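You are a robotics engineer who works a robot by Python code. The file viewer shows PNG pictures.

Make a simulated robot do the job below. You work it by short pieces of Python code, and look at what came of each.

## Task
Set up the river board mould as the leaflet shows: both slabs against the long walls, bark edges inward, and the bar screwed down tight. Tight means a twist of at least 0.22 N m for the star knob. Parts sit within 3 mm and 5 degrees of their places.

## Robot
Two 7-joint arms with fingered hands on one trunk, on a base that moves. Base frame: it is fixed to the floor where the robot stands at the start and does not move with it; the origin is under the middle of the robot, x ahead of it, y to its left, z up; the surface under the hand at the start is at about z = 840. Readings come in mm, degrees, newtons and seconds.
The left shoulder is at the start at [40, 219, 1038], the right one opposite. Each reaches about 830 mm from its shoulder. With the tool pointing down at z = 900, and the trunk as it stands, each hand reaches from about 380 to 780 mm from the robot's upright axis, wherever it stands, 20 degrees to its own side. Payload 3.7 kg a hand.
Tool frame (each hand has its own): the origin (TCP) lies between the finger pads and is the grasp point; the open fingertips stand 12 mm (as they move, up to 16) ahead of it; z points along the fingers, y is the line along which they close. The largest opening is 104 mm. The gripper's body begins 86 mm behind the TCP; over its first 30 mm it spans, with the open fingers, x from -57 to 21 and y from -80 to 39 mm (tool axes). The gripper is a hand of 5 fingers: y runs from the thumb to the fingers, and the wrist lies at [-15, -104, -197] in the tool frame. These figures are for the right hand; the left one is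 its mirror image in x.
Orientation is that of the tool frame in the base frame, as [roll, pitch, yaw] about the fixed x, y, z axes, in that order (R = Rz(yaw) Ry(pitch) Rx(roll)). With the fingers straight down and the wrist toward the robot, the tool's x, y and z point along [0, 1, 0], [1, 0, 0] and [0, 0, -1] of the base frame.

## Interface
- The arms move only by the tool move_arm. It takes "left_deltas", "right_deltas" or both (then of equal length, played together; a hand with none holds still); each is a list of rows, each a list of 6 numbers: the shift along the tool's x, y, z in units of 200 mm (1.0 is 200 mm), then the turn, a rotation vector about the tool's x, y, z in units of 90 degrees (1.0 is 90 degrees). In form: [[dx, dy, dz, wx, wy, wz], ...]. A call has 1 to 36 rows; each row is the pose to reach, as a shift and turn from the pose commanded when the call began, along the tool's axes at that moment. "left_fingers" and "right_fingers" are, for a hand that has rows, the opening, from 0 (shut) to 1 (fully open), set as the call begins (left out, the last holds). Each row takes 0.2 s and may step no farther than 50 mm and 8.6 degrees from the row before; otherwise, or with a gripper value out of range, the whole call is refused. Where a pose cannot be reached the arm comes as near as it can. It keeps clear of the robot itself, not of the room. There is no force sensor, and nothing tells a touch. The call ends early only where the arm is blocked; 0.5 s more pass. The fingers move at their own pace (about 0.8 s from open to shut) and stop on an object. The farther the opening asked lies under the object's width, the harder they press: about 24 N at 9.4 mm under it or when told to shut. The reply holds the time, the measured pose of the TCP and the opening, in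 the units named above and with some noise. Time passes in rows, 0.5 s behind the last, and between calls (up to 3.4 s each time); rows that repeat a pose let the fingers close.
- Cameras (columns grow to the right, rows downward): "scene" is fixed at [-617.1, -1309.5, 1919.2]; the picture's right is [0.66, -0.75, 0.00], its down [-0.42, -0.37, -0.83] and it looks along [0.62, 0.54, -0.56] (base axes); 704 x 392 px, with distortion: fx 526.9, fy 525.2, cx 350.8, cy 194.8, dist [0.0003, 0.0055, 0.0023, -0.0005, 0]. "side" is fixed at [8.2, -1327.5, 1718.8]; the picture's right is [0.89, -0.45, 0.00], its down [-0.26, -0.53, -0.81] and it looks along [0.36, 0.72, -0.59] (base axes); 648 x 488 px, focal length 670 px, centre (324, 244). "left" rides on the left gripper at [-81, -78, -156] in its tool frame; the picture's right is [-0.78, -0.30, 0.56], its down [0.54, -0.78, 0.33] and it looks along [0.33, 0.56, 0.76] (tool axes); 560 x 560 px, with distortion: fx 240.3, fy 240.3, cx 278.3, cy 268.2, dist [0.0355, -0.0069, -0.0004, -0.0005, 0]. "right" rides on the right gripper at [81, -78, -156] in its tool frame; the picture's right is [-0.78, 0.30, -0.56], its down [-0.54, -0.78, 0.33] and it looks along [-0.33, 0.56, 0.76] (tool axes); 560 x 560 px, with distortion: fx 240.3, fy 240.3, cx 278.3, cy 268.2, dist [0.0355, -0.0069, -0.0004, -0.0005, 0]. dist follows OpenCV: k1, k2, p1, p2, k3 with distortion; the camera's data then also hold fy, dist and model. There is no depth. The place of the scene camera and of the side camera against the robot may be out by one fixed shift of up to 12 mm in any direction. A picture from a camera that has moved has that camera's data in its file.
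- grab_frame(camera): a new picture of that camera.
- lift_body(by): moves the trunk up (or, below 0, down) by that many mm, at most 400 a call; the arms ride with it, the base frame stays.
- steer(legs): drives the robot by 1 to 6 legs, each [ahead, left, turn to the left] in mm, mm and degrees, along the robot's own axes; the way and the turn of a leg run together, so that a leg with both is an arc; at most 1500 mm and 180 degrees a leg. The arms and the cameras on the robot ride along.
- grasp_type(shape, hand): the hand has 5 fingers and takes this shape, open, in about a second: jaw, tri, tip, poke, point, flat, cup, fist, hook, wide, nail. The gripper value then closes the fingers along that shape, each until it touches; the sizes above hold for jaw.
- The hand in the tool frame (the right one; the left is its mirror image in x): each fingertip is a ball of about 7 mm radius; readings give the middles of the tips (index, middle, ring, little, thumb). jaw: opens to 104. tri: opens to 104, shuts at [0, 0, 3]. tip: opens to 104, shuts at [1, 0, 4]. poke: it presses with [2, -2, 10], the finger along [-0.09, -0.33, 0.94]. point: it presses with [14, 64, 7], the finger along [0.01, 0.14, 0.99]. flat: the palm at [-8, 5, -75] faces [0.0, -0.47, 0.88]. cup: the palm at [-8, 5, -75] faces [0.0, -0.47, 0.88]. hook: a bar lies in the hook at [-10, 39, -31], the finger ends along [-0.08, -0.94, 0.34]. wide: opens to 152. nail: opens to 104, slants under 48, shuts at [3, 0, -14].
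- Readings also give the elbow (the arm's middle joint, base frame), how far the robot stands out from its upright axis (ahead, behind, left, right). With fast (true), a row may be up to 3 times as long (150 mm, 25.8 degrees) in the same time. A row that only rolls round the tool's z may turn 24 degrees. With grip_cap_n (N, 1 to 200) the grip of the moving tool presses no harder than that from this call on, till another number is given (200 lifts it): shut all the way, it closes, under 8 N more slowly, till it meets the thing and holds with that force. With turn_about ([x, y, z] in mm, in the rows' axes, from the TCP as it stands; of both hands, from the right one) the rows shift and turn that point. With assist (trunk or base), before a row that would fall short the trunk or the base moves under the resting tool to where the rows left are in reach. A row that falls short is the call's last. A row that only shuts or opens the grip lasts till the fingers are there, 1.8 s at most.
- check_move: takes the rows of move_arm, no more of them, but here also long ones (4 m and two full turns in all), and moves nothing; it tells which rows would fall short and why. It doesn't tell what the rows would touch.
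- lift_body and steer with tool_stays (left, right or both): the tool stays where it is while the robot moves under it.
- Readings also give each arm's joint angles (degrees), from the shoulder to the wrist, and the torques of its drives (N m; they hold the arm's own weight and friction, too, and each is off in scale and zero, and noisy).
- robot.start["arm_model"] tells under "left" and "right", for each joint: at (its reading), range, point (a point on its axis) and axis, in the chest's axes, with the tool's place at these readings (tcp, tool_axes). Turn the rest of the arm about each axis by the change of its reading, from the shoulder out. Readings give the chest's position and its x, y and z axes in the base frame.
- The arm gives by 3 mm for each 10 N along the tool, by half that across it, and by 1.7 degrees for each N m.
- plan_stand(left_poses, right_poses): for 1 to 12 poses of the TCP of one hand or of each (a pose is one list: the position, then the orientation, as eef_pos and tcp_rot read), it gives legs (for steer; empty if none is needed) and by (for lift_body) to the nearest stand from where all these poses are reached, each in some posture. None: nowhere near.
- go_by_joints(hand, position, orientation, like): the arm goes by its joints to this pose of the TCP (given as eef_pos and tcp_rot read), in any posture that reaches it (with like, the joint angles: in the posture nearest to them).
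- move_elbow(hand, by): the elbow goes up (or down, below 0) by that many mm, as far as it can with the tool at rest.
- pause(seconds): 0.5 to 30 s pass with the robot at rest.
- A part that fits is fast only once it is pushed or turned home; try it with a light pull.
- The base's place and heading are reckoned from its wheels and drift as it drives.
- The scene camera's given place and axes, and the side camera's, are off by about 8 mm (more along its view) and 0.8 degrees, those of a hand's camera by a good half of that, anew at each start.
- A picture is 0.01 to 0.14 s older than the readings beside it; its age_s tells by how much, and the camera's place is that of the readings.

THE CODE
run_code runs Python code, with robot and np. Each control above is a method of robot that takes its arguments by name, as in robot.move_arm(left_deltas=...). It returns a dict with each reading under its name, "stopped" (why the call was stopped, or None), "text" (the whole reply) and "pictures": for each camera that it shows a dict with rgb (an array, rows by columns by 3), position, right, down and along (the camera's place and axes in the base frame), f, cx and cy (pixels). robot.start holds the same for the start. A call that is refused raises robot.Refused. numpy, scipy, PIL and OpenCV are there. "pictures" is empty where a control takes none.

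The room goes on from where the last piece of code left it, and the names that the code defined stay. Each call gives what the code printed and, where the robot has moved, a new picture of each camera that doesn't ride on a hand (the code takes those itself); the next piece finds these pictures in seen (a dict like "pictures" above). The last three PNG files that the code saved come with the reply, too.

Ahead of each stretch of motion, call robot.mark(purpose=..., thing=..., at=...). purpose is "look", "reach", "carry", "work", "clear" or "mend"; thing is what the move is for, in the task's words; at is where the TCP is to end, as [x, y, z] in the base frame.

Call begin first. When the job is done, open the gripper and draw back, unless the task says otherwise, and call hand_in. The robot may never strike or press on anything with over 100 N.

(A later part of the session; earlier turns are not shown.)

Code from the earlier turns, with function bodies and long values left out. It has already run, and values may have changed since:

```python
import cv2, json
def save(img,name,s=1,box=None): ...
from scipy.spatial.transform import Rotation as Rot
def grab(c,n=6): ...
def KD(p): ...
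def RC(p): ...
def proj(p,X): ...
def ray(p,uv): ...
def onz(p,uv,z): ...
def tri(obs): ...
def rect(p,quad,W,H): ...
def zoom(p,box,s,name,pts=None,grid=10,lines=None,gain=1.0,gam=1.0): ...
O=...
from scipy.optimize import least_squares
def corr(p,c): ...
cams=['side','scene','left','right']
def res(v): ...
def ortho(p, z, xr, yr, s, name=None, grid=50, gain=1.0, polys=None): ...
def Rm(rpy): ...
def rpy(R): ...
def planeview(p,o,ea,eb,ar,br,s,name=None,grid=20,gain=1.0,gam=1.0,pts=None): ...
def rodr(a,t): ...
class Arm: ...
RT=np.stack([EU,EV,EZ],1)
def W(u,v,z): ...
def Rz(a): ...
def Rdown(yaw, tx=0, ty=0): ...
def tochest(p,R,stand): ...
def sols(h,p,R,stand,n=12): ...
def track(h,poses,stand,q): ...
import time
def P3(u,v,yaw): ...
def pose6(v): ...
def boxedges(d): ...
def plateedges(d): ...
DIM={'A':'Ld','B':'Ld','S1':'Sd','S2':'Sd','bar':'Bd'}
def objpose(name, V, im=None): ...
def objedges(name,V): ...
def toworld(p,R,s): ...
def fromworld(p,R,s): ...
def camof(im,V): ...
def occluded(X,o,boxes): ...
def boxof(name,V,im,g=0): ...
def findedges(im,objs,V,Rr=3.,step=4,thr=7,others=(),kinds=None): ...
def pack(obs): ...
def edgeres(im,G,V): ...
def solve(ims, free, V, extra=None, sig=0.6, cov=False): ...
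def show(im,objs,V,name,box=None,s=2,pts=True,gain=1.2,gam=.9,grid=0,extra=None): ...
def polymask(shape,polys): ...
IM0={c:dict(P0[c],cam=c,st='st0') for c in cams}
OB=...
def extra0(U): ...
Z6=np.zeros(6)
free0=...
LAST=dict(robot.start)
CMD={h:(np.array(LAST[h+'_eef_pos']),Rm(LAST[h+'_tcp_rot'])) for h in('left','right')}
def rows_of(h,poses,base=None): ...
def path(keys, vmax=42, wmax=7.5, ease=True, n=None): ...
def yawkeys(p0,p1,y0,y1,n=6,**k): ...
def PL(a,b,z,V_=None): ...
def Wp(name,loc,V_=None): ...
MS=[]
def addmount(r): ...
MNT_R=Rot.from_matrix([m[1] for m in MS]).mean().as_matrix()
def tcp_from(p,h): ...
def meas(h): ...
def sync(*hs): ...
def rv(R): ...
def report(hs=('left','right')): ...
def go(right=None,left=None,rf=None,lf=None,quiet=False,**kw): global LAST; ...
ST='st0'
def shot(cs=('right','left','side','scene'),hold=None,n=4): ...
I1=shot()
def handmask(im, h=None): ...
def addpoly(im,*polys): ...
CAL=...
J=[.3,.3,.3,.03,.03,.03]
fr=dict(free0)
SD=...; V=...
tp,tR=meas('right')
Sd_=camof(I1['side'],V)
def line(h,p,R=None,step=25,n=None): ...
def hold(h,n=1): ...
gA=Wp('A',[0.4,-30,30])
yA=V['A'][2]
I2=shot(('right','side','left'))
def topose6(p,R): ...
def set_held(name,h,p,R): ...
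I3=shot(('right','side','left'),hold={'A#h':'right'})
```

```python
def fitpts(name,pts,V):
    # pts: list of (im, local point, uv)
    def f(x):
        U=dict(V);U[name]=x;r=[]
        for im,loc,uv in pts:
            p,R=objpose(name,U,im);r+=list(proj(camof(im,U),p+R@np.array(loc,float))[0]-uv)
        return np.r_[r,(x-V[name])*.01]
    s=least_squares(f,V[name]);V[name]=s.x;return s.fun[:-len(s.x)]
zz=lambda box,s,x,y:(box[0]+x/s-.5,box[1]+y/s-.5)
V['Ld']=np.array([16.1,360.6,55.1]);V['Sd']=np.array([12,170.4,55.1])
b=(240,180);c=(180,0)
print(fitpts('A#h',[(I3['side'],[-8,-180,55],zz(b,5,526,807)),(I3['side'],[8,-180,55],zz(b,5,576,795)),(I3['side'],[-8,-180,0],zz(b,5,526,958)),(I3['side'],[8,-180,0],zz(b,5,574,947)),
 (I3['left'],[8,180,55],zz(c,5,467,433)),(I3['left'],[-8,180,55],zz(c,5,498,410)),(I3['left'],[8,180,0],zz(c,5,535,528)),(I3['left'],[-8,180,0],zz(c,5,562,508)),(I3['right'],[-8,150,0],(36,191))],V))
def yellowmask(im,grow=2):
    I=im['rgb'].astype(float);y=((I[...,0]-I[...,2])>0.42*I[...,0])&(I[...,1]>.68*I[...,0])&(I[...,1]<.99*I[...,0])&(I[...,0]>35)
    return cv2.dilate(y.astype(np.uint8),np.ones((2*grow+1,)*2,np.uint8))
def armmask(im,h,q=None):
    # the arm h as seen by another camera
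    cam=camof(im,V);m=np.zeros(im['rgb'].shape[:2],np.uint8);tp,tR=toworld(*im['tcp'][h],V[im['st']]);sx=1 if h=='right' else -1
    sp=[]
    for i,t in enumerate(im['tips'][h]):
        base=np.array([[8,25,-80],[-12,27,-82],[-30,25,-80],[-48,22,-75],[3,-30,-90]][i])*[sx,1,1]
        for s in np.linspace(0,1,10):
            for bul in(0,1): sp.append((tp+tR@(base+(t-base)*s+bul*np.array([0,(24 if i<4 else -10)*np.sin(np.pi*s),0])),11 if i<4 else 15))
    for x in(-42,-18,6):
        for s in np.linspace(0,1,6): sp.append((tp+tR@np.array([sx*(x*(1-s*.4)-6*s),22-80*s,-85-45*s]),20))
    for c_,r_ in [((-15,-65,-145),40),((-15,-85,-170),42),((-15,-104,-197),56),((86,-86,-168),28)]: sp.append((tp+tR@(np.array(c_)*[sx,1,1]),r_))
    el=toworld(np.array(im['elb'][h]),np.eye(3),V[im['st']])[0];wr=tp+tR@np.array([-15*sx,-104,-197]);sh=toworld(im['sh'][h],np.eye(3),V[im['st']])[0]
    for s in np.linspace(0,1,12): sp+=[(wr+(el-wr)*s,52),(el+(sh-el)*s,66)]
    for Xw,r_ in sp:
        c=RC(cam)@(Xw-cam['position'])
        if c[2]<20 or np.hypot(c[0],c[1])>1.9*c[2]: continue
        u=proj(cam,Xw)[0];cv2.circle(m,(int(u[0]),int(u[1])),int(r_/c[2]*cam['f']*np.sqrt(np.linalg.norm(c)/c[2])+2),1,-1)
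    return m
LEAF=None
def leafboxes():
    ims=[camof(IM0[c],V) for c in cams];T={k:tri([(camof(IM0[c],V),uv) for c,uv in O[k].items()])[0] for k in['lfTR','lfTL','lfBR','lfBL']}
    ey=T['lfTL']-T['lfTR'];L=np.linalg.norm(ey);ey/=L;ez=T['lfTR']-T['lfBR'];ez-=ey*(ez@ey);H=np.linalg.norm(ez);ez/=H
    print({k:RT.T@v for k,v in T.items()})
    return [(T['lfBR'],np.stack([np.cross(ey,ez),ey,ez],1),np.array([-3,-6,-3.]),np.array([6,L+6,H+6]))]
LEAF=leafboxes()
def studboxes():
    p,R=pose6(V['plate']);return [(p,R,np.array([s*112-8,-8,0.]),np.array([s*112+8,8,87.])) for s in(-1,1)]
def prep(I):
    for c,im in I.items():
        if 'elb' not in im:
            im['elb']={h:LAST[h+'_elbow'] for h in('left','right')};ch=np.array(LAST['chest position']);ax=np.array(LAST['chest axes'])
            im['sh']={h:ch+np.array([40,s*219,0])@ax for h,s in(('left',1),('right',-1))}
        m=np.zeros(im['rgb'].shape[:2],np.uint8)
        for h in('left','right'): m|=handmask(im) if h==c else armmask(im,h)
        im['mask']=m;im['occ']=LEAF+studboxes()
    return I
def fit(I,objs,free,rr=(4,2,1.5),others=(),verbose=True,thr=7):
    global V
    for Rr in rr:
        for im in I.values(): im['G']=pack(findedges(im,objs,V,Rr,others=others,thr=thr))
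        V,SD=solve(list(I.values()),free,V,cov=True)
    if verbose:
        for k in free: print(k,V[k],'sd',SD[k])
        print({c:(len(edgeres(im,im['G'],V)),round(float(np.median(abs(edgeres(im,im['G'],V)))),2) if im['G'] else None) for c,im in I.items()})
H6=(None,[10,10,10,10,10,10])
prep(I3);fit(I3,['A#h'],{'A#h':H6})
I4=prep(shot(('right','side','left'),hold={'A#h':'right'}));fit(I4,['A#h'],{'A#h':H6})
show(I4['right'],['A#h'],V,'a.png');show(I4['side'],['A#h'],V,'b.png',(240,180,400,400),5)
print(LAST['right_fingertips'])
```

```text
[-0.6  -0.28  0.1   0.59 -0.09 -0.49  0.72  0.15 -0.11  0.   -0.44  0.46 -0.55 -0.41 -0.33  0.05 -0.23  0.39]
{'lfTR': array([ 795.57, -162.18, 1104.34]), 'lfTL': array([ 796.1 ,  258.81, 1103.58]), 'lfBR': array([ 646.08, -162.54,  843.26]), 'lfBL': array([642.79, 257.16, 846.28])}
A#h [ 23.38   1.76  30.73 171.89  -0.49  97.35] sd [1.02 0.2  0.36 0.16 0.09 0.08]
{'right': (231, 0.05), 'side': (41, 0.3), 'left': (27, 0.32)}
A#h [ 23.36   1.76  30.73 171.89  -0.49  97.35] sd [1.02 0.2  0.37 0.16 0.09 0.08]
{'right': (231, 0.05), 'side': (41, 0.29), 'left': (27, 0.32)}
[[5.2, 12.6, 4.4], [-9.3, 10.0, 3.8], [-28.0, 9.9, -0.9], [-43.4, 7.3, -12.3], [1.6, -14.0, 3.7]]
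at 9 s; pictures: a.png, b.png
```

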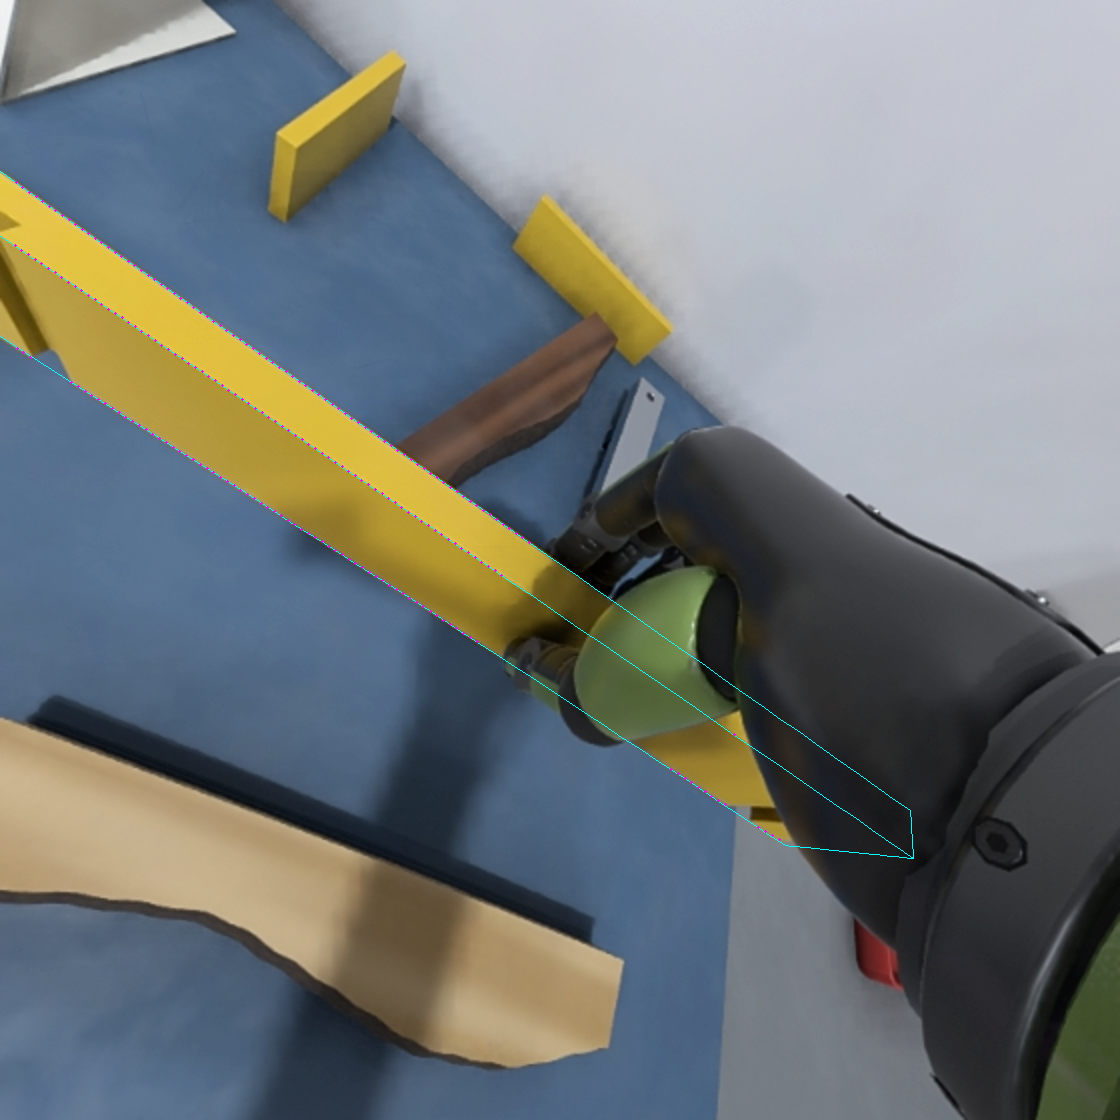

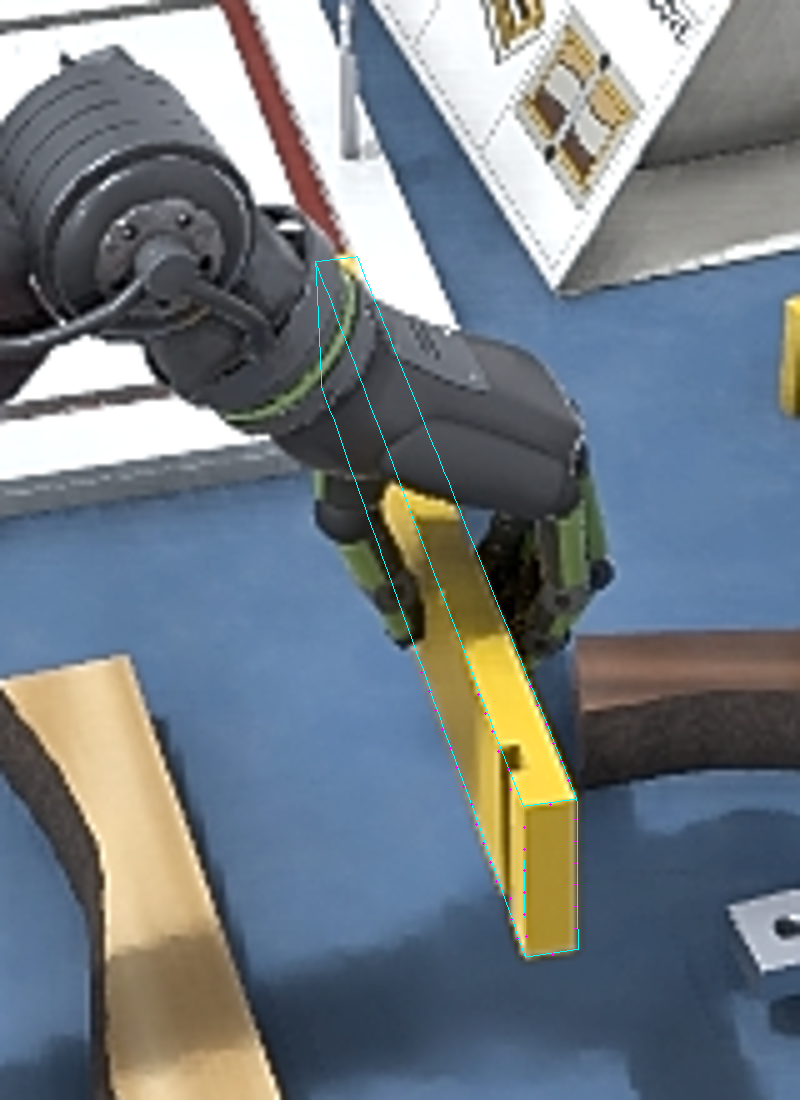

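```python
_boxedges=boxedges
def objedges(name,V):
    b=name.split('#')[0]
    if b=='plate': return plateedges(V['pd'])
    d=V[DIM[b]];E=_boxedges(d)
    if b in('A','B'):
        hx=d[0]/2;h=d[2];si,so,sd=V['slot'];E2=[]
        for e in E:
            if e[4]!='ver' and e[2]==[-1,0,0]:
                z=e[0][2]
                for y0,y1 in((-d[1]/2,-so),(-si,si),(so,d[1]/2)): E2.append(([-hx,y0,z],[-hx,y1,z],e[2],e[3],e[4]))
            else: E2.append(e)
        for s in(-1,1):
            E2.append(([-hx,s*si,0],[-hx,s*si,h],[-1,0,0],[0,s,0],'slot'));E2.append(([-hx,s*so,0],[-hx,s*so,h],[-1,0,0],[0,-s,0],'slot'))
        E=E2
    return E
V['slot']=np.array([149.8,162.5,5.5])
def tool_for(name,p,R):
    hp,hR=pose6(V[name]);tR=R@hR.T;return fromworld(p-tR@hp,tR,V[ST])
def inplate(a,b,z,rx=0,ry=0,rz=0):
    pp,pR=pose6(V['plate']);return pp+pR@np.array([a,b,z],float),pR@Rm([rx,ry,rz])
def rel(name,im=None):
    im=im or dict(tcp={h:meas(h) for h in('left','right')},hold=HOLD,st=ST)
    p,R=objpose(name,V,im);pp,pR=pose6(V['plate']);return pR.T@(p-pp),pR.T@R
HOLD={'A#h':'right'}
fit(I4,['A#h'],{'A#h':H6})
tgt=tool_for('A#h',*inplate(-88.3,0,105,-8,0,180));print(tgt[0],rpy(tgt[1]))
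p0,R0=CMD['right']
ks=[CMD['right'],(np.array([410,-470,1015.]),Rdown(25)),(np.array([410,-330,1025.]),Rdown(75)),(np.array([395,-180,1025.]),Rdown(125)),tgt]
pr=path(ks,vmax=35,wmax=7);print(len(pr))
print(robot.check_move(right_deltas=rows_of('right',pr))['text'])
```

```text
A#h [ 24.76   2.07  31.24 172.08  -0.52  97.26] sd [0.24 0.12 0.27 0.08 0.08 0.04]
{'right': (251, 0.05), 'side': (49, 0.3), 'left': (33, 0.28)}
[377.97 -67.43 998.14] [179.49   0.14 -95.73]
28
right hand would fall short: row 28 (row 28: joint 3, 5, 7 at its end (1 is at the shoulder); short by 3.0 mm and 53.0 degrees; another posture of the arm reaches the last pose; with assist the robot looks for a place from which the rows are in reach)
right fingertips at the last pose, as now bent (base frame): [[365.0, -70.0, 992.0], [367.0, -55.0, 992.0], [370.0, -37.0, 997.0], [375.0, -23.0, 1009.0], [391.0, -70.0, 992.0]]
at 9 s; pictures: scene, side
```

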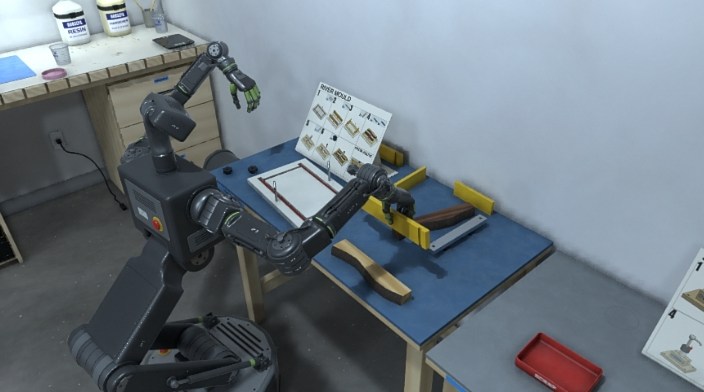

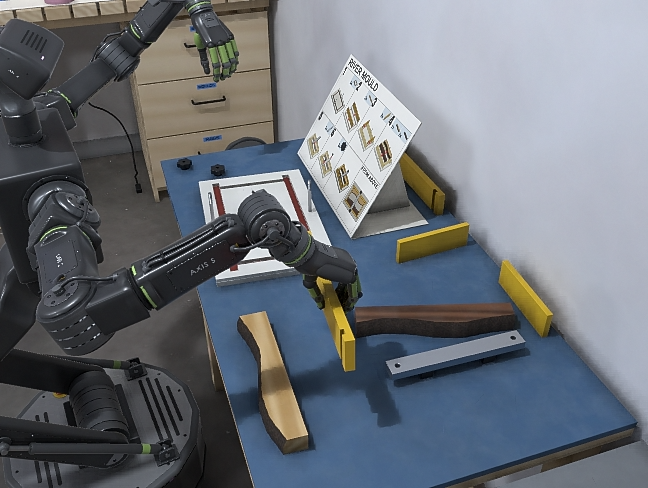

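```python
def rows_of(h,poses,base=None):
    p0,R0=base or CMD[h];out=[];prev=np.zeros(3)
    for p,R in poses:
        w=Rot.from_matrix(R0.T@R).as_rotvec();n=np.linalg.norm(w)
        if n>1e-6: w=min([w+k*2*np.pi*w/n for k in(-1,0,1)],key=lambda x:np.linalg.norm(x-prev))
        prev=w;out.append([float(x) for x in np.r_[R0.T@(p-p0)/200,w/(np.pi/2)]])
    return out
def check(right=None,left=None,verbose=True):
    a={}
    n=max(len(right or []),len(left or []))
    for h,ps_ in(('right',right),('left',left)):
        if ps_: a[h+'_deltas']=rows_of(h,list(ps_)+[ps_[-1]]*(n-len(ps_)))
    t=robot.check_move(**a)['text'];ok='every row is in reach' in t
    if verbose: print('\n'.join(l for l in t.split('\n') if 'fingertips' not in l))
    return ok
low=tool_for('A#h',*inplate(-88.3,0,-5,0,0,180))
if check(pr+[tool_for('A#h',*inplate(-88.3,0,30,-8,0,180)),low]):
    go(right=pr)
    I5=prep(shot(hold=HOLD));fit(I5,['A#h','plate'],{'A#h':H6},others=[])
    show(I5['right'],['A#h','plate'],V,'a.png');show(I5['left'],['A#h','plate'],V,'b.png',(220,0,460,320),4);show(I5['side'],['A#h','plate'],V,'c.png',(150,80,350,300),5)
    p,R=rel('A#h');print(p,rpy(R))
```

```text
every row is in reach
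t 15.6
right pos [376.82 -64.69 995.81] err [-1.15  2.74 -2.34] roterr [ 0.07 -0.01 -0.08] open 6.4 q [ 103.   19.  -80.   80.  139. -115.  -97.]
A#h [ 14.05  -2.52  29.17 171.63  -4.22  97.57] sd [1.48 0.28 0.47 0.4  0.45 0.15]
{'right': (194, 1.2), 'left': (154, 0.32), 'side': (134, 0.08), 'scene': (52, 0.06)}
[-86.84  13.65 104.7 ] [ -8.52   3.69 179.59]
at 16 s; pictures: scene, side, a.png, b.png, c.png
```

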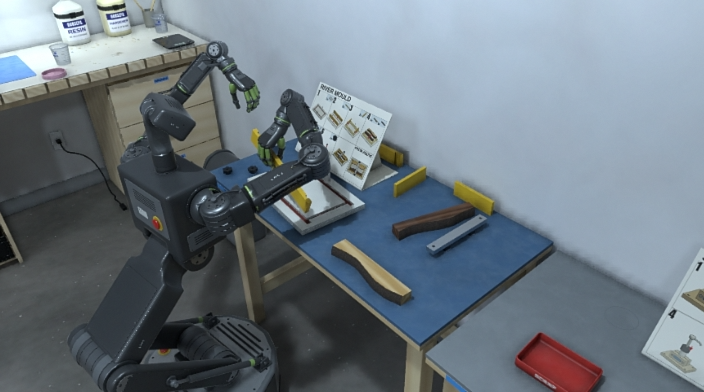

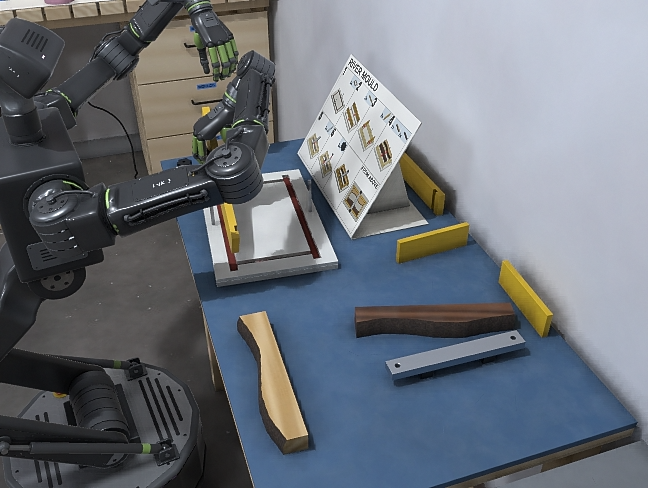

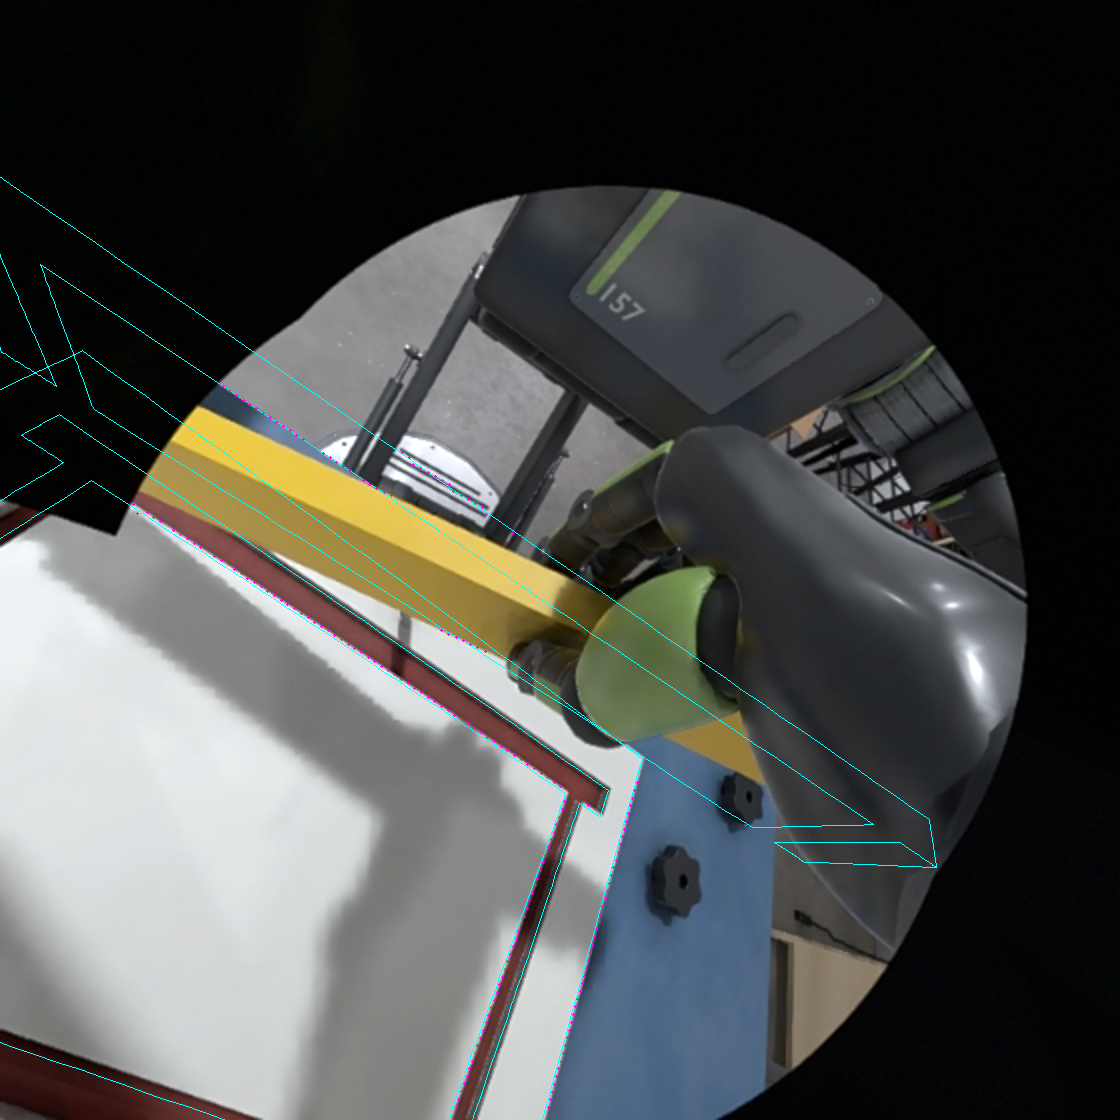

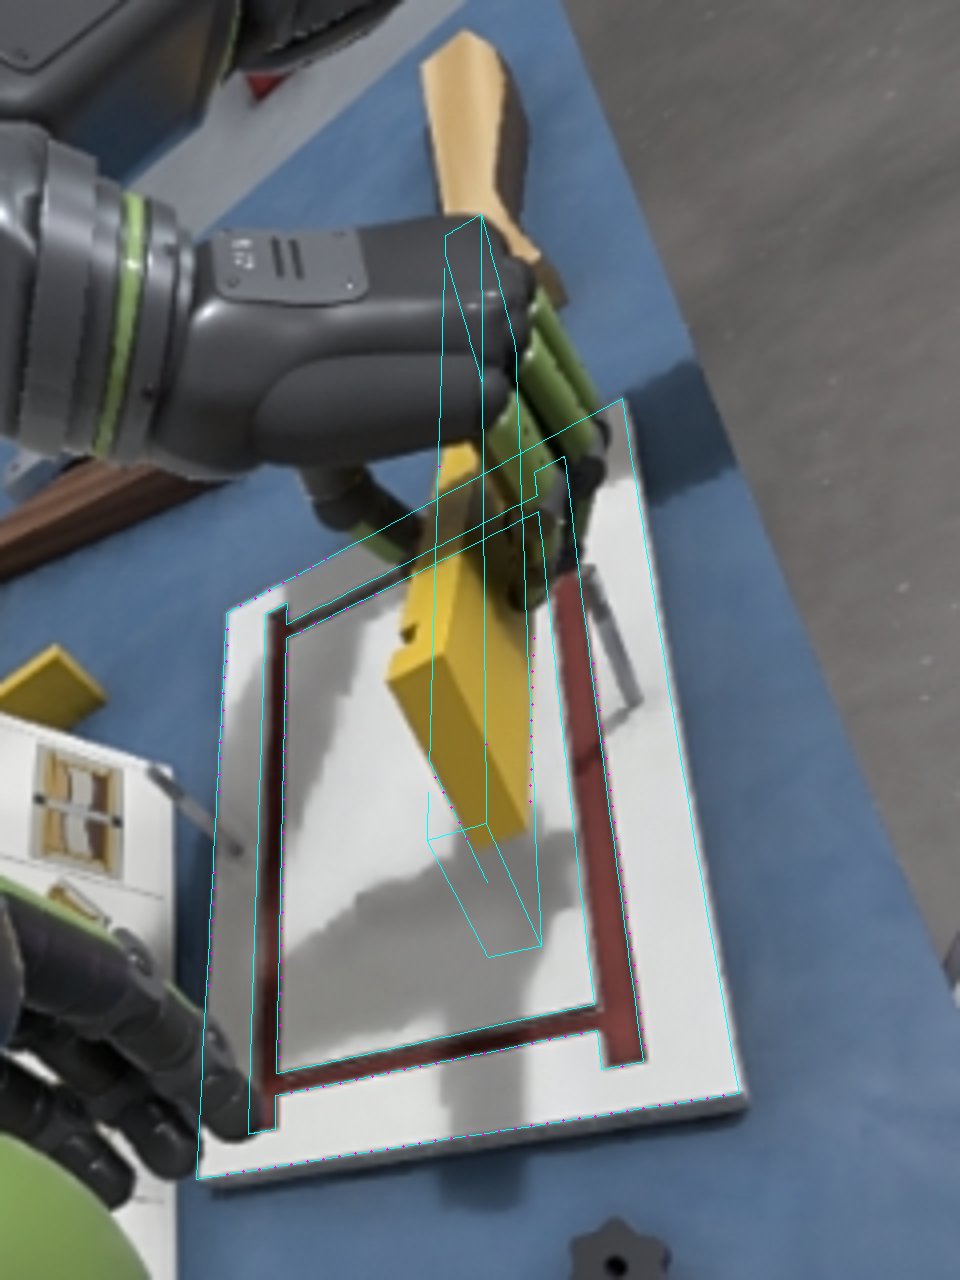

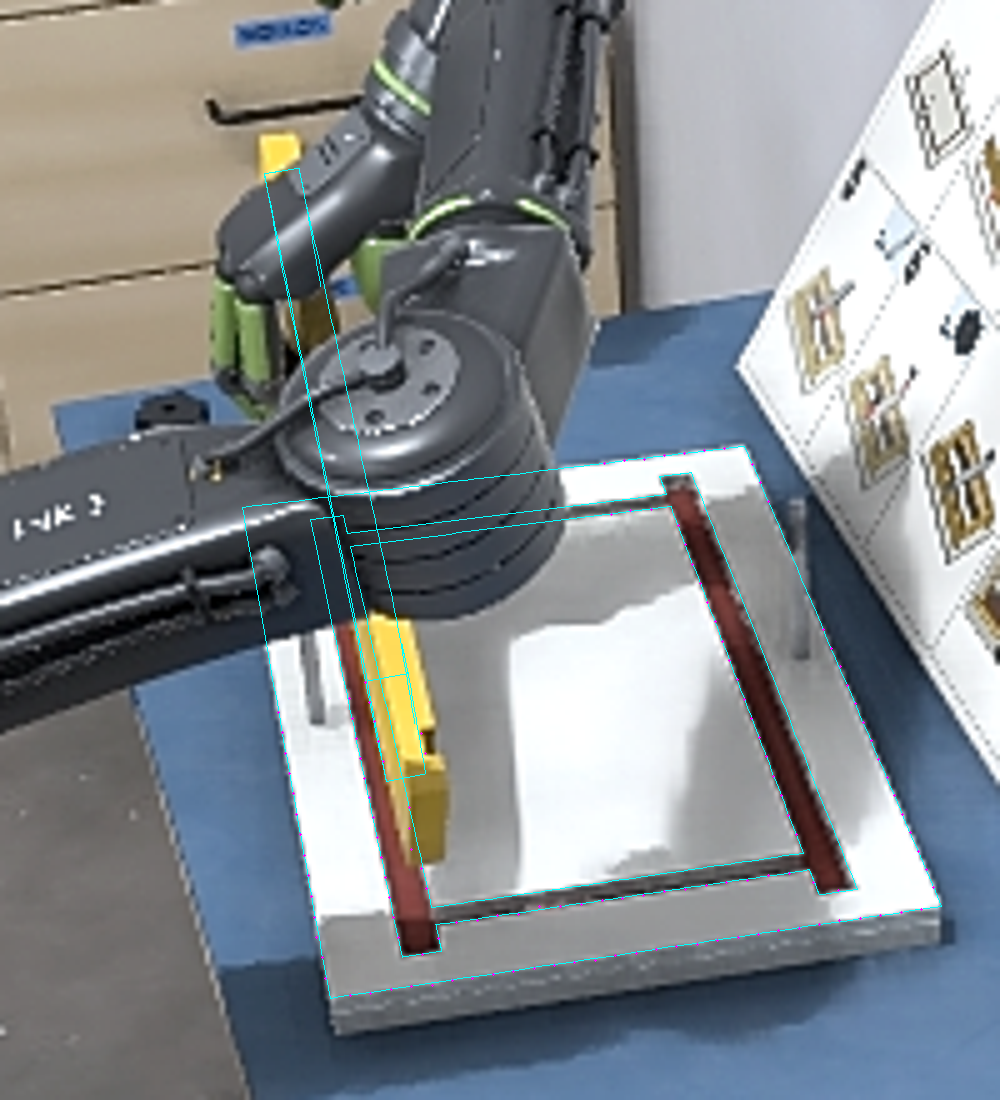

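```python
b=(150,80);c=(220,0)
print(fitpts('A#h',[(I5['side'],[8,180,55],zz(b,5,409,776)),(I5['side'],[-8,180,55],zz(b,5,446,770)),(I5['side'],[8,180,0],zz(b,5,413,866)),(I5['side'],[-8,180,0],zz(b,5,446,862)),
 (I5['side'],[8,-180,55],zz(b,5,259,136)),(I5['side'],[-8,-180,55],zz(b,5,297,132)),
 (I5['left'],[-8,-180,55],zz(c,4,388,684)),(I5['left'],[8,-180,55],zz(c,4,445,658)),(I5['left'],[-8,-180,0],zz(c,4,478,851)),(I5['left'],[8,-180,0],zz(c,4,529,831))],V))
def darkmask(im,t=14):
    m=(im['rgb'].max(2)<t).astype(np.uint8);m=cv2.morphologyEx(m,cv2.MORPH_OPEN,np.ones((9,9),np.uint8));im['mask']=im['mask']|cv2.dilate(m,np.ones((13,13),np.uint8))
darkmask(I5['right'])
fit(I5,['A#h','plate'],{'A#h':H6},rr=(3,2,1.5))
show(I5['right'],['A#h','plate'],V,'a.png',(40,150,440,560),3);show(I5['left'],['A#h','plate'],V,'b.png',(220,0,460,320),4);show(I5['side'],['A#h','plate'],V,'c.png',(150,80,350,300),5)
def corners(name,L=180,t=8):
    p,R=rel(name);print('in plate',p,rpy(R))
    for y in(L,-L): print(' end',y,p+R@[-t,y,0],p+R@[t,y,0])
corners('A#h');print(LAST['right_fingertips'])
```

```text
[ 0.16  1.24  0.71  1.28 -1.08 -1.54  0.01 -1.91 -0.27  0.68 -0.81  0.79 -0.22  0.69  0.12 -0.42 -0.74  0.05  0.16 -0.35]
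A#h [ 18.19   0.32  36.72 157.87   1.3   93.99] sd [0.56 0.1  0.29 0.11 0.1  0.06]
{'right': (285, 0.85), 'left': (175, 0.25), 'side': (149, 0.11), 'scene': (55, 0.06)}
in plate [-89.21   9.21  97.16] [ -22.31   -1.82 -176.81]
 end 180 [ -74.12 -156.73   28.6 ] [ -90.08 -157.62   29.11]
 end -180 [-88.34 176.04 165.22] [-104.3   175.15  165.72]
[[8.2, 11.2, 4.7], [-10.9, 11.0, 3.3], [-27.0, 9.6, -1.3], [-42.4, 7.4, -12.7], [0.6, -14.0, 2.6]]
at 16 s; pictures: a.png, b.png, c.png
```

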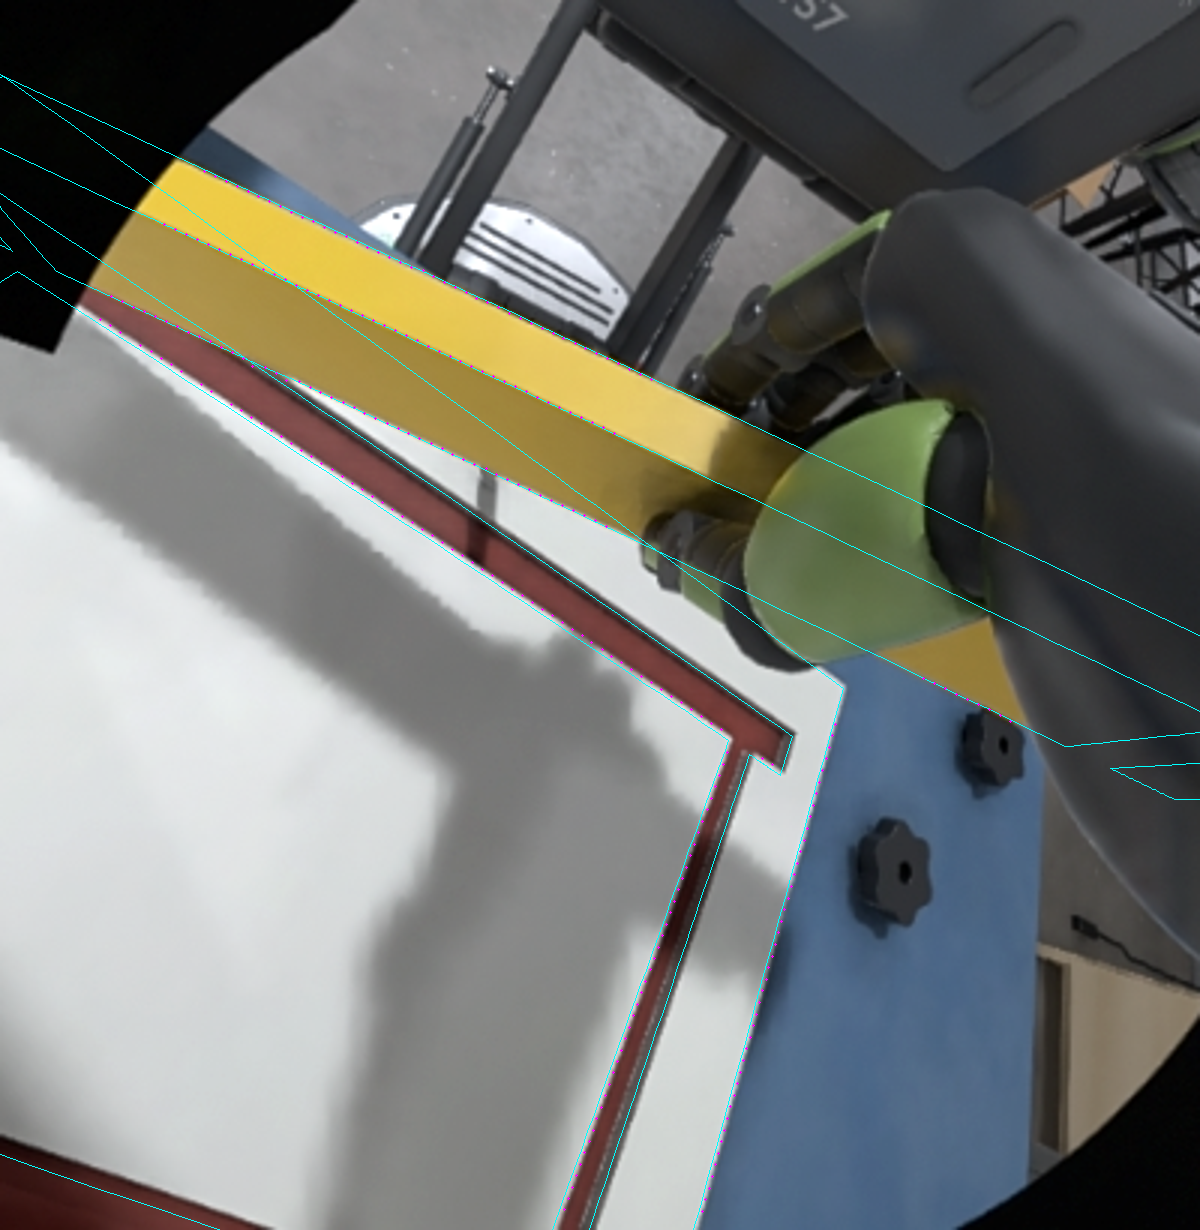

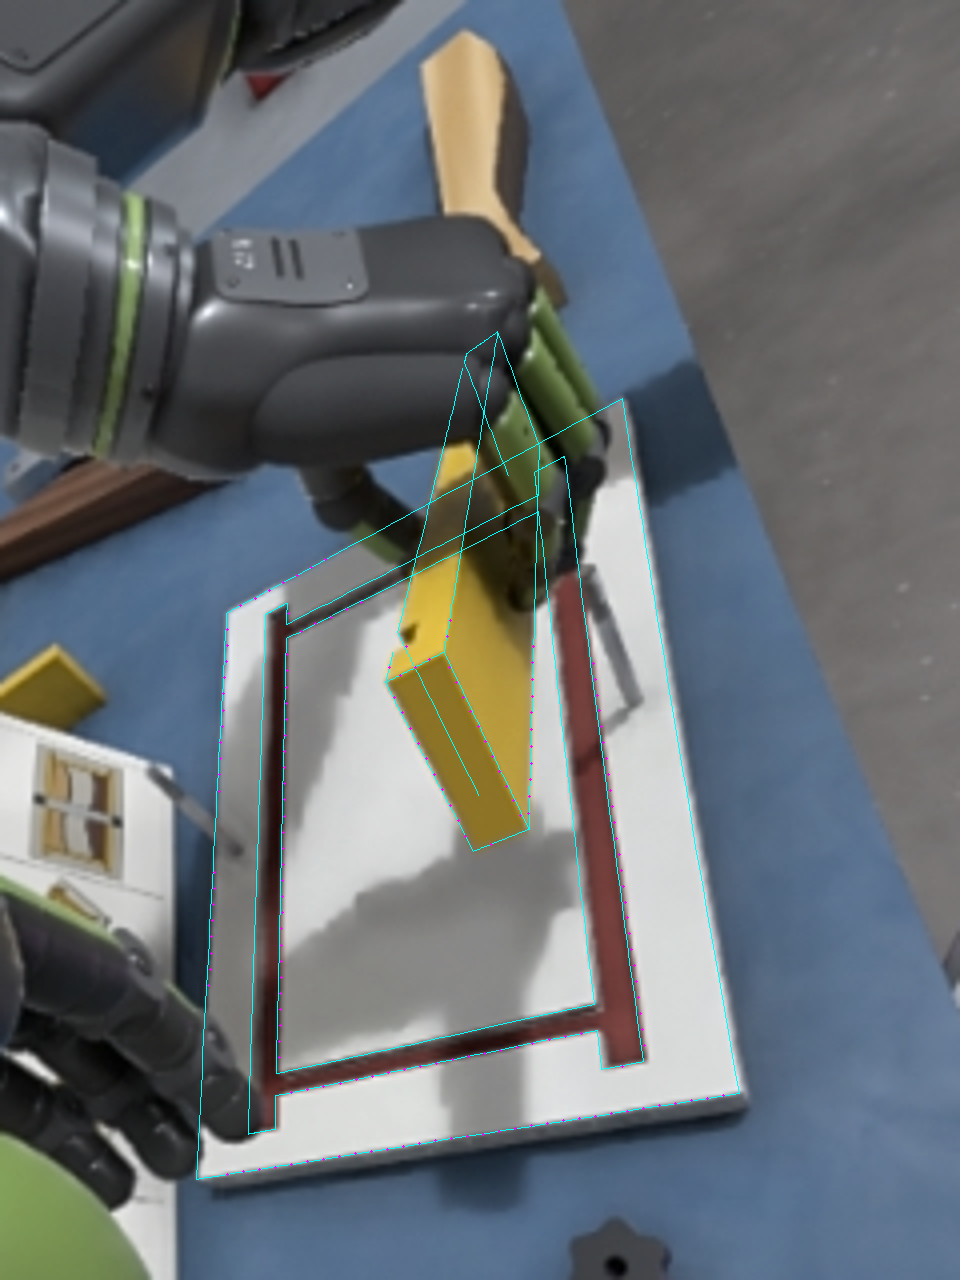

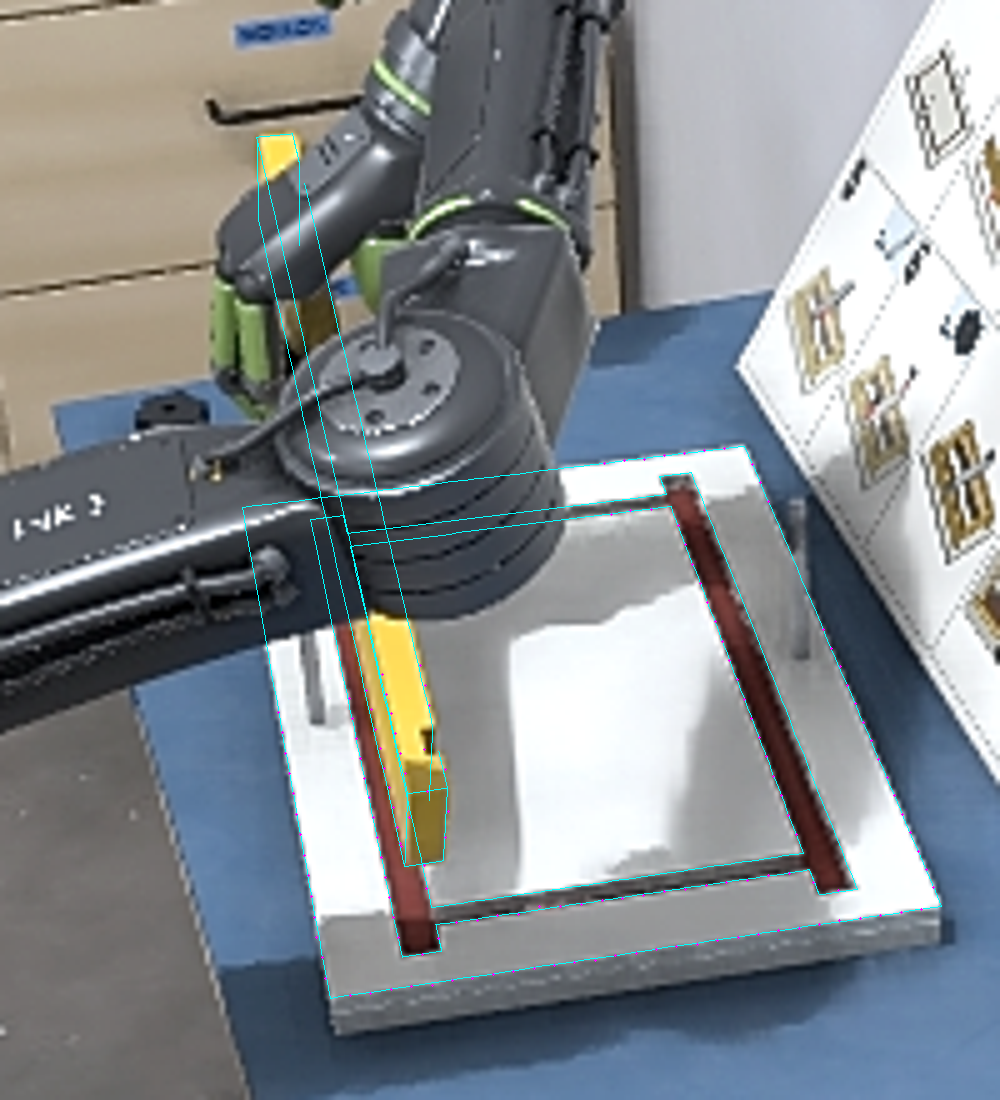

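```python
def calib(new=(),rr=(2.5,1.5),more=None):
    global V,SD
    for im,ob in new:
        CAL.append((im,ob))
    fr={k:v for k,v in free0.items()}
    fr.update(CALX)
    for i,(im,ob) in enumerate(CAL):
        if im['cam'] in('left','right'):
            im['jit']='j%d'%i;V.setdefault(im['jit'],np.zeros(6));fr[im['jit']]=(Z6,J)
    for Rr in rr:
        for im,ob in new: im['G']=pack(findedges(im,ob,V,Rr,others=im.get('others',())))
        V,SD=solve([im for im,ob in CAL],fr,V,extra0,cov=True)
    for k in fr: print(k,V[k],SD[k] if k[0]!='j' else '')
    print([(im['cam'],len(edgeres(im,im['G'],V)),round(float(np.median(abs(edgeres(im,im['G'],V)))),2)) for im,ob in CAL])
V['A#h5']=V['A#h'].copy();CALX={'A#h5':H6}
new=[]
for c in('right','left'):
    im=dict(I5[c],hold={'A#h5':'right'});new.append((im,['plate','A#h5']))
t0=time.time();calib(new);print(time.time()-t0)
V['A#h']=V['A#h5'].copy();corners('A#h')
show(new[0][0],['A#h5','plate'],V,'a.png',(40,150,440,560),3)
```

```text
c_side [11.85 -6.15  2.25  0.24 -0.34  0.24] [1.67 1.75 1.89 0.06 0.07 0.06]
c_scene [ 7.31 -3.11  0.19  0.22 -0.76  0.73] [4.15 3.48 3.46 0.11 0.13 0.08]
c_left [ 0.23  5.69  0.41  0.14 -0.07 -0.19] [0.69 0.6  0.75 0.05 0.06 0.06]
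c_right [4.56 4.   8.55 0.19 0.02 0.25] [0.61 0.55 0.72 0.07 0.06 0.06]
plate [ 458.95 -111.1   862.61    0.      0.    -12.98] [0.23 0.26 0.85 0.   0.   0.06]
pd [128.44 200.62  21.5   80.15  96.62 180.68 150.16 162.42   5.  ] [0.15 0.2  0.   0.12 0.13 0.55 0.18 0.22 0.  ]
zt [841.11] [0.98]
Ld [ 16.06 382.48  55.02] [0.14 4.   0.46]
Sd [ 11.94 171.01  55.31] [0.15 0.5  0.31]
Bd [ 32.07 255.86  15.71] [0.29 1.06 0.31]
barz [874.45] [0.95]
A [ 379.76 -634.16   -3.41] [0.56 1.96 0.09]
B [808.96 -87.56  12.79] [2.59 2.68 0.87]
S1 [ 748.63 -377.22  -93.69] [0.66 0.46 0.11]
S2 [ 804.88 -609.04  -10.63] [0.78 0.68 0.2 ]
bar [ 598.11 -674.65  -99.13] [0.78 0.61 0.13]
A#h5 [ 28.43   0.7   42.82 157.39   1.06  94.41] [2.11 0.36 1.37 0.23 0.21 0.17]
j2 [-0.18  0.03 -0.08  0.   -0.   -0.01] 
j3 [ 0.49 -0.36  0.25  0.04  0.04 -0.04] 
j4 [-0.46  0.4  -0.1  -0.04 -0.03  0.05] 
j5 [ 0.47 -0.05 -0.03  0.01  0.03  0.01] 
j6 [-0.   -0.02 -0.1   0.   -0.   -0.01] 
j7 [-0.29  0.05  0.11 -0.   -0.03  0.  ] 
[('side', 560, 0.12), ('scene', 175, 0.18), ('left', 399, 0.05), ('right', 311, 0.08), ('right', 340, 0.4), ('left', 258, 0.09), ('right', 287, 0.06), ('left', 176, 0.09)]
132.5207839012146
in plate [-88.    -1.41  90.28] [ -22.79   -1.58 -177.23]
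 end 180 [ -73.92 -166.87   20.37] [ -89.89 -167.64   20.81]
 end -180 [-86.11 164.83 159.75] [-102.09  164.06  160.19]
at 16 s; pictures: a.png
```

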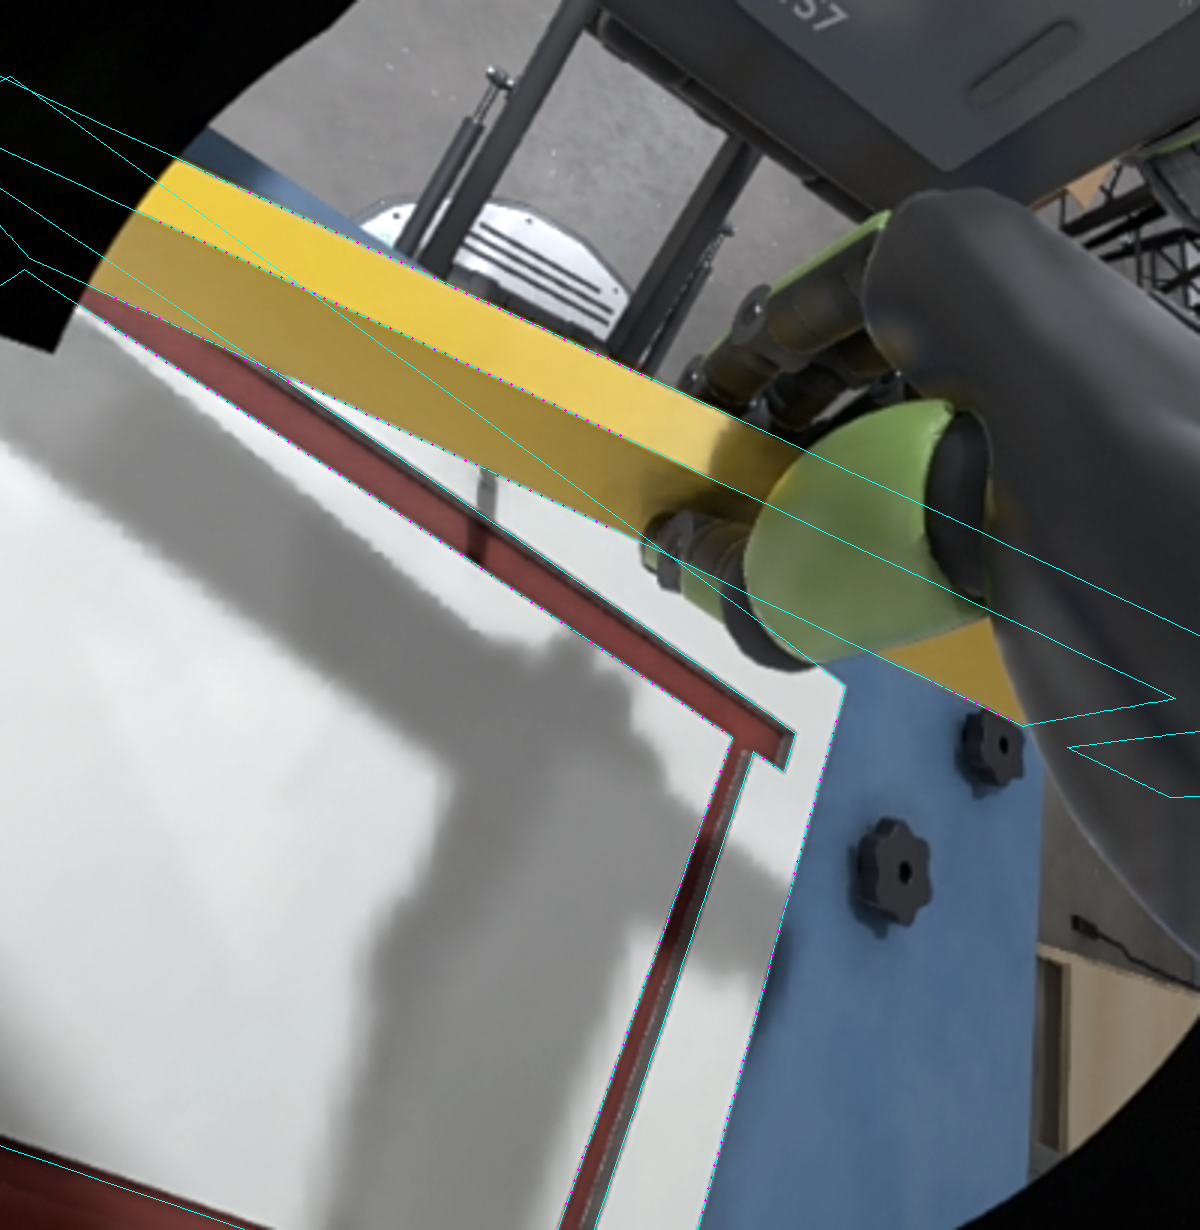

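```python
def deps(im):
    d={'c_'+im['cam'],im.get('jit'),im['st']}
    for n in im['G']:
        b=n.split('#')[0];d|={n}
        if b=='plate': d|={'pd'}
        else:
            d|={DIM[b]}
            if b in('A','B'): d|={'slot'}
            if '#p' in n: d|={'plate'}
            elif '#h' not in n: d|={'barz'} if b=='bar' else {'zt'}
    return d
def solve(ims,free,V,extra=None,sig=.6,cov=False,its=8):
    idx=[(k,i) for k,(m,s) in free.items() for i in range(len(V[k])) if s[i]>0]
    mu=np.array([(V[k] if free[k][0] is None else free[k][0])[i] for k,i in idx]);sg=np.array([free[k][1][i] for k,i in idx],float)
    U={k:v.copy() for k,v in V.items()};n=len(idx)
    blocks=[((lambda U,im=im:edgeres(im,im['G'],U)/sig),deps(im),True,im.get('w',1)) for im in ims if im['G']]
    if extra: blocks.append((extra,getattr(extra,'deps',None),False,1))
    for it in range(its):
        x=np.array([U[k][i] for k,i in idx]);A=np.diag(1/sg**2);g=(x-mu)/sg**2
        for f,dp,rob,wt in blocks:
            r=f(U);cols=[j for j,(k,i) in enumerate(idx) if dp is None or k in dp]
            if not cols: continue
            Jm=np.zeros((len(r),len(cols)))
            for c,j in enumerate(cols):
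                k,i=idx[j];U[k][i]+=1e-3;Jm[:,c]=(f(U)-r)/1e-3;U[k][i]-=1e-3
            w=(1/(1+r*r) if rob else np.ones(len(r)))*wt**2
            A[np.ix_(cols,cols)]+=Jm.T@(Jm*w[:,None]);g[cols]+=Jm.T@(w*r)
        dx=-np.linalg.solve(A,g)
        for (k,i),d in zip(idx,dx):U[k][i]+=d
        if np.abs(dx).max()<.02: break
    if cov:
        sd=np.sqrt(np.diag(np.linalg.inv(A)));SD={k:np.zeros(len(V[k])) for k in free}
        for (k,i),v in zip(idx,sd):SD[k][i]=v
        return U,SD
    return U
extra0.deps={'c_side','c_scene','c_left','c_right'}
V['c_side']=np.array([1.82,-3.75,2.72,.3,.05,.18]);V['c_scene']=np.array([2.3,2.1,2.52,.35,-.61,.75]);V['Ld']=np.array([16.1,361,55.1])
V['A']=np.array([403.6,-537.2,-7.9]);V['B']=np.array([872.8,-82.2,-7.2]);V['A#h5']=np.array([18.19,.32,36.72,157.87,1.3,93.99])
old=CAL;CAL=[]
t0=time.time();calib(old);print(time.time()-t0)
V['A#h']=V['A#h5'].copy();fit(I5,['A#h','plate'],{'A#h':H6},rr=(1.5,));corners('A#h')
```

```text
c_side [ 0.02 -4.21  2.84  0.31  0.08  0.22] [1.51 1.53 1.59 0.05 0.06 0.05]
c_scene [ 0.98  1.96  2.29  0.36 -0.59  0.79] [3.51 3.28 3.06 0.1  0.11 0.08]
c_left [ 0.27  5.78  0.74  0.15 -0.05 -0.12] [0.62 0.51 0.73 0.05 0.06 0.05]
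c_right [ 4.38  2.56  8.21  0.01 -0.    0.18] [0.57 0.44 0.67 0.05 0.05 0.05]
plate [ 458.76 -110.82  862.4     0.      0.    -13.04] [0.21 0.23 0.81 0.   0.   0.05]
pd [128.41 200.48  21.5   80.1   96.58 180.57 149.95 162.3    5.  ] [0.13 0.17 0.   0.11 0.12 0.53 0.16 0.21 0.  ]
zt [840.93] [0.87]
Ld [ 16.03 361.03  55.29] [0.07 0.86 0.25]
Sd [ 11.91 170.74  55.17] [0.14 0.47 0.27]
Bd [ 32.06 257.11  15.73] [0.28 0.97 0.31]
barz [874.01] [0.89]
A [ 402.65 -537.08   -7.97] [0.37 0.38 0.06]
B [872.18 -81.62  -7.18] [0.97 1.44 0.4 ]
S1 [ 747.91 -377.02  -93.69] [0.58 0.41 0.1 ]
S2 [ 803.47 -608.27  -10.84] [0.67 0.6  0.19]
bar [ 595.73 -673.77  -99.2 ] [0.71 0.51 0.12]
A#h5 [ 17.02   0.08  37.44 157.48   0.95  94.38] [1.03 0.3  1.05 0.19 0.14 0.13]
j2 [-0.17  0.09 -0.03 -0.   -0.01 -0.01] 
j3 [ 0.45 -0.42  0.21  0.04  0.04 -0.  ] 
j4 [-0.44  0.47  0.08 -0.04 -0.03 -0.01] 
j5 [ 0.46 -0.03 -0.06  0.    0.03  0.01] 
j6 [-0.02 -0.15 -0.21  0.   -0.    0.02] 
j7 [-0.26  0.07  0.04 -0.01 -0.02  0.  ] 
[('side', 570, 0.07), ('scene', 176, 0.06), ('left', 399, 0.04), ('right', 312, 0.05), ('right', 345, 0.06), ('left', 273, 0.09), ('right', 288, 0.05), ('left', 175, 0.08)]
7.517944574356079
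A#h [ 17.89  -0.02  37.43 157.75   1.04  94.19] sd [0.54 0.09 0.29 0.1  0.1  0.06]
{'right': (288, 0.09), 'left': (175, 0.16), 'side': (150, 0.09), 'scene': (55, 0.08)}
in plate [-88.31   8.8   95.92] [ -22.43   -1.56 -176.95]
 end 180 [ -73.35 -157.02   27.05] [ -89.32 -157.87   27.49]
 end -180 [-87.31 175.48 164.35] [-103.28  174.63  164.79]
at 16 s; pictures: none, as the robot has not moved
```

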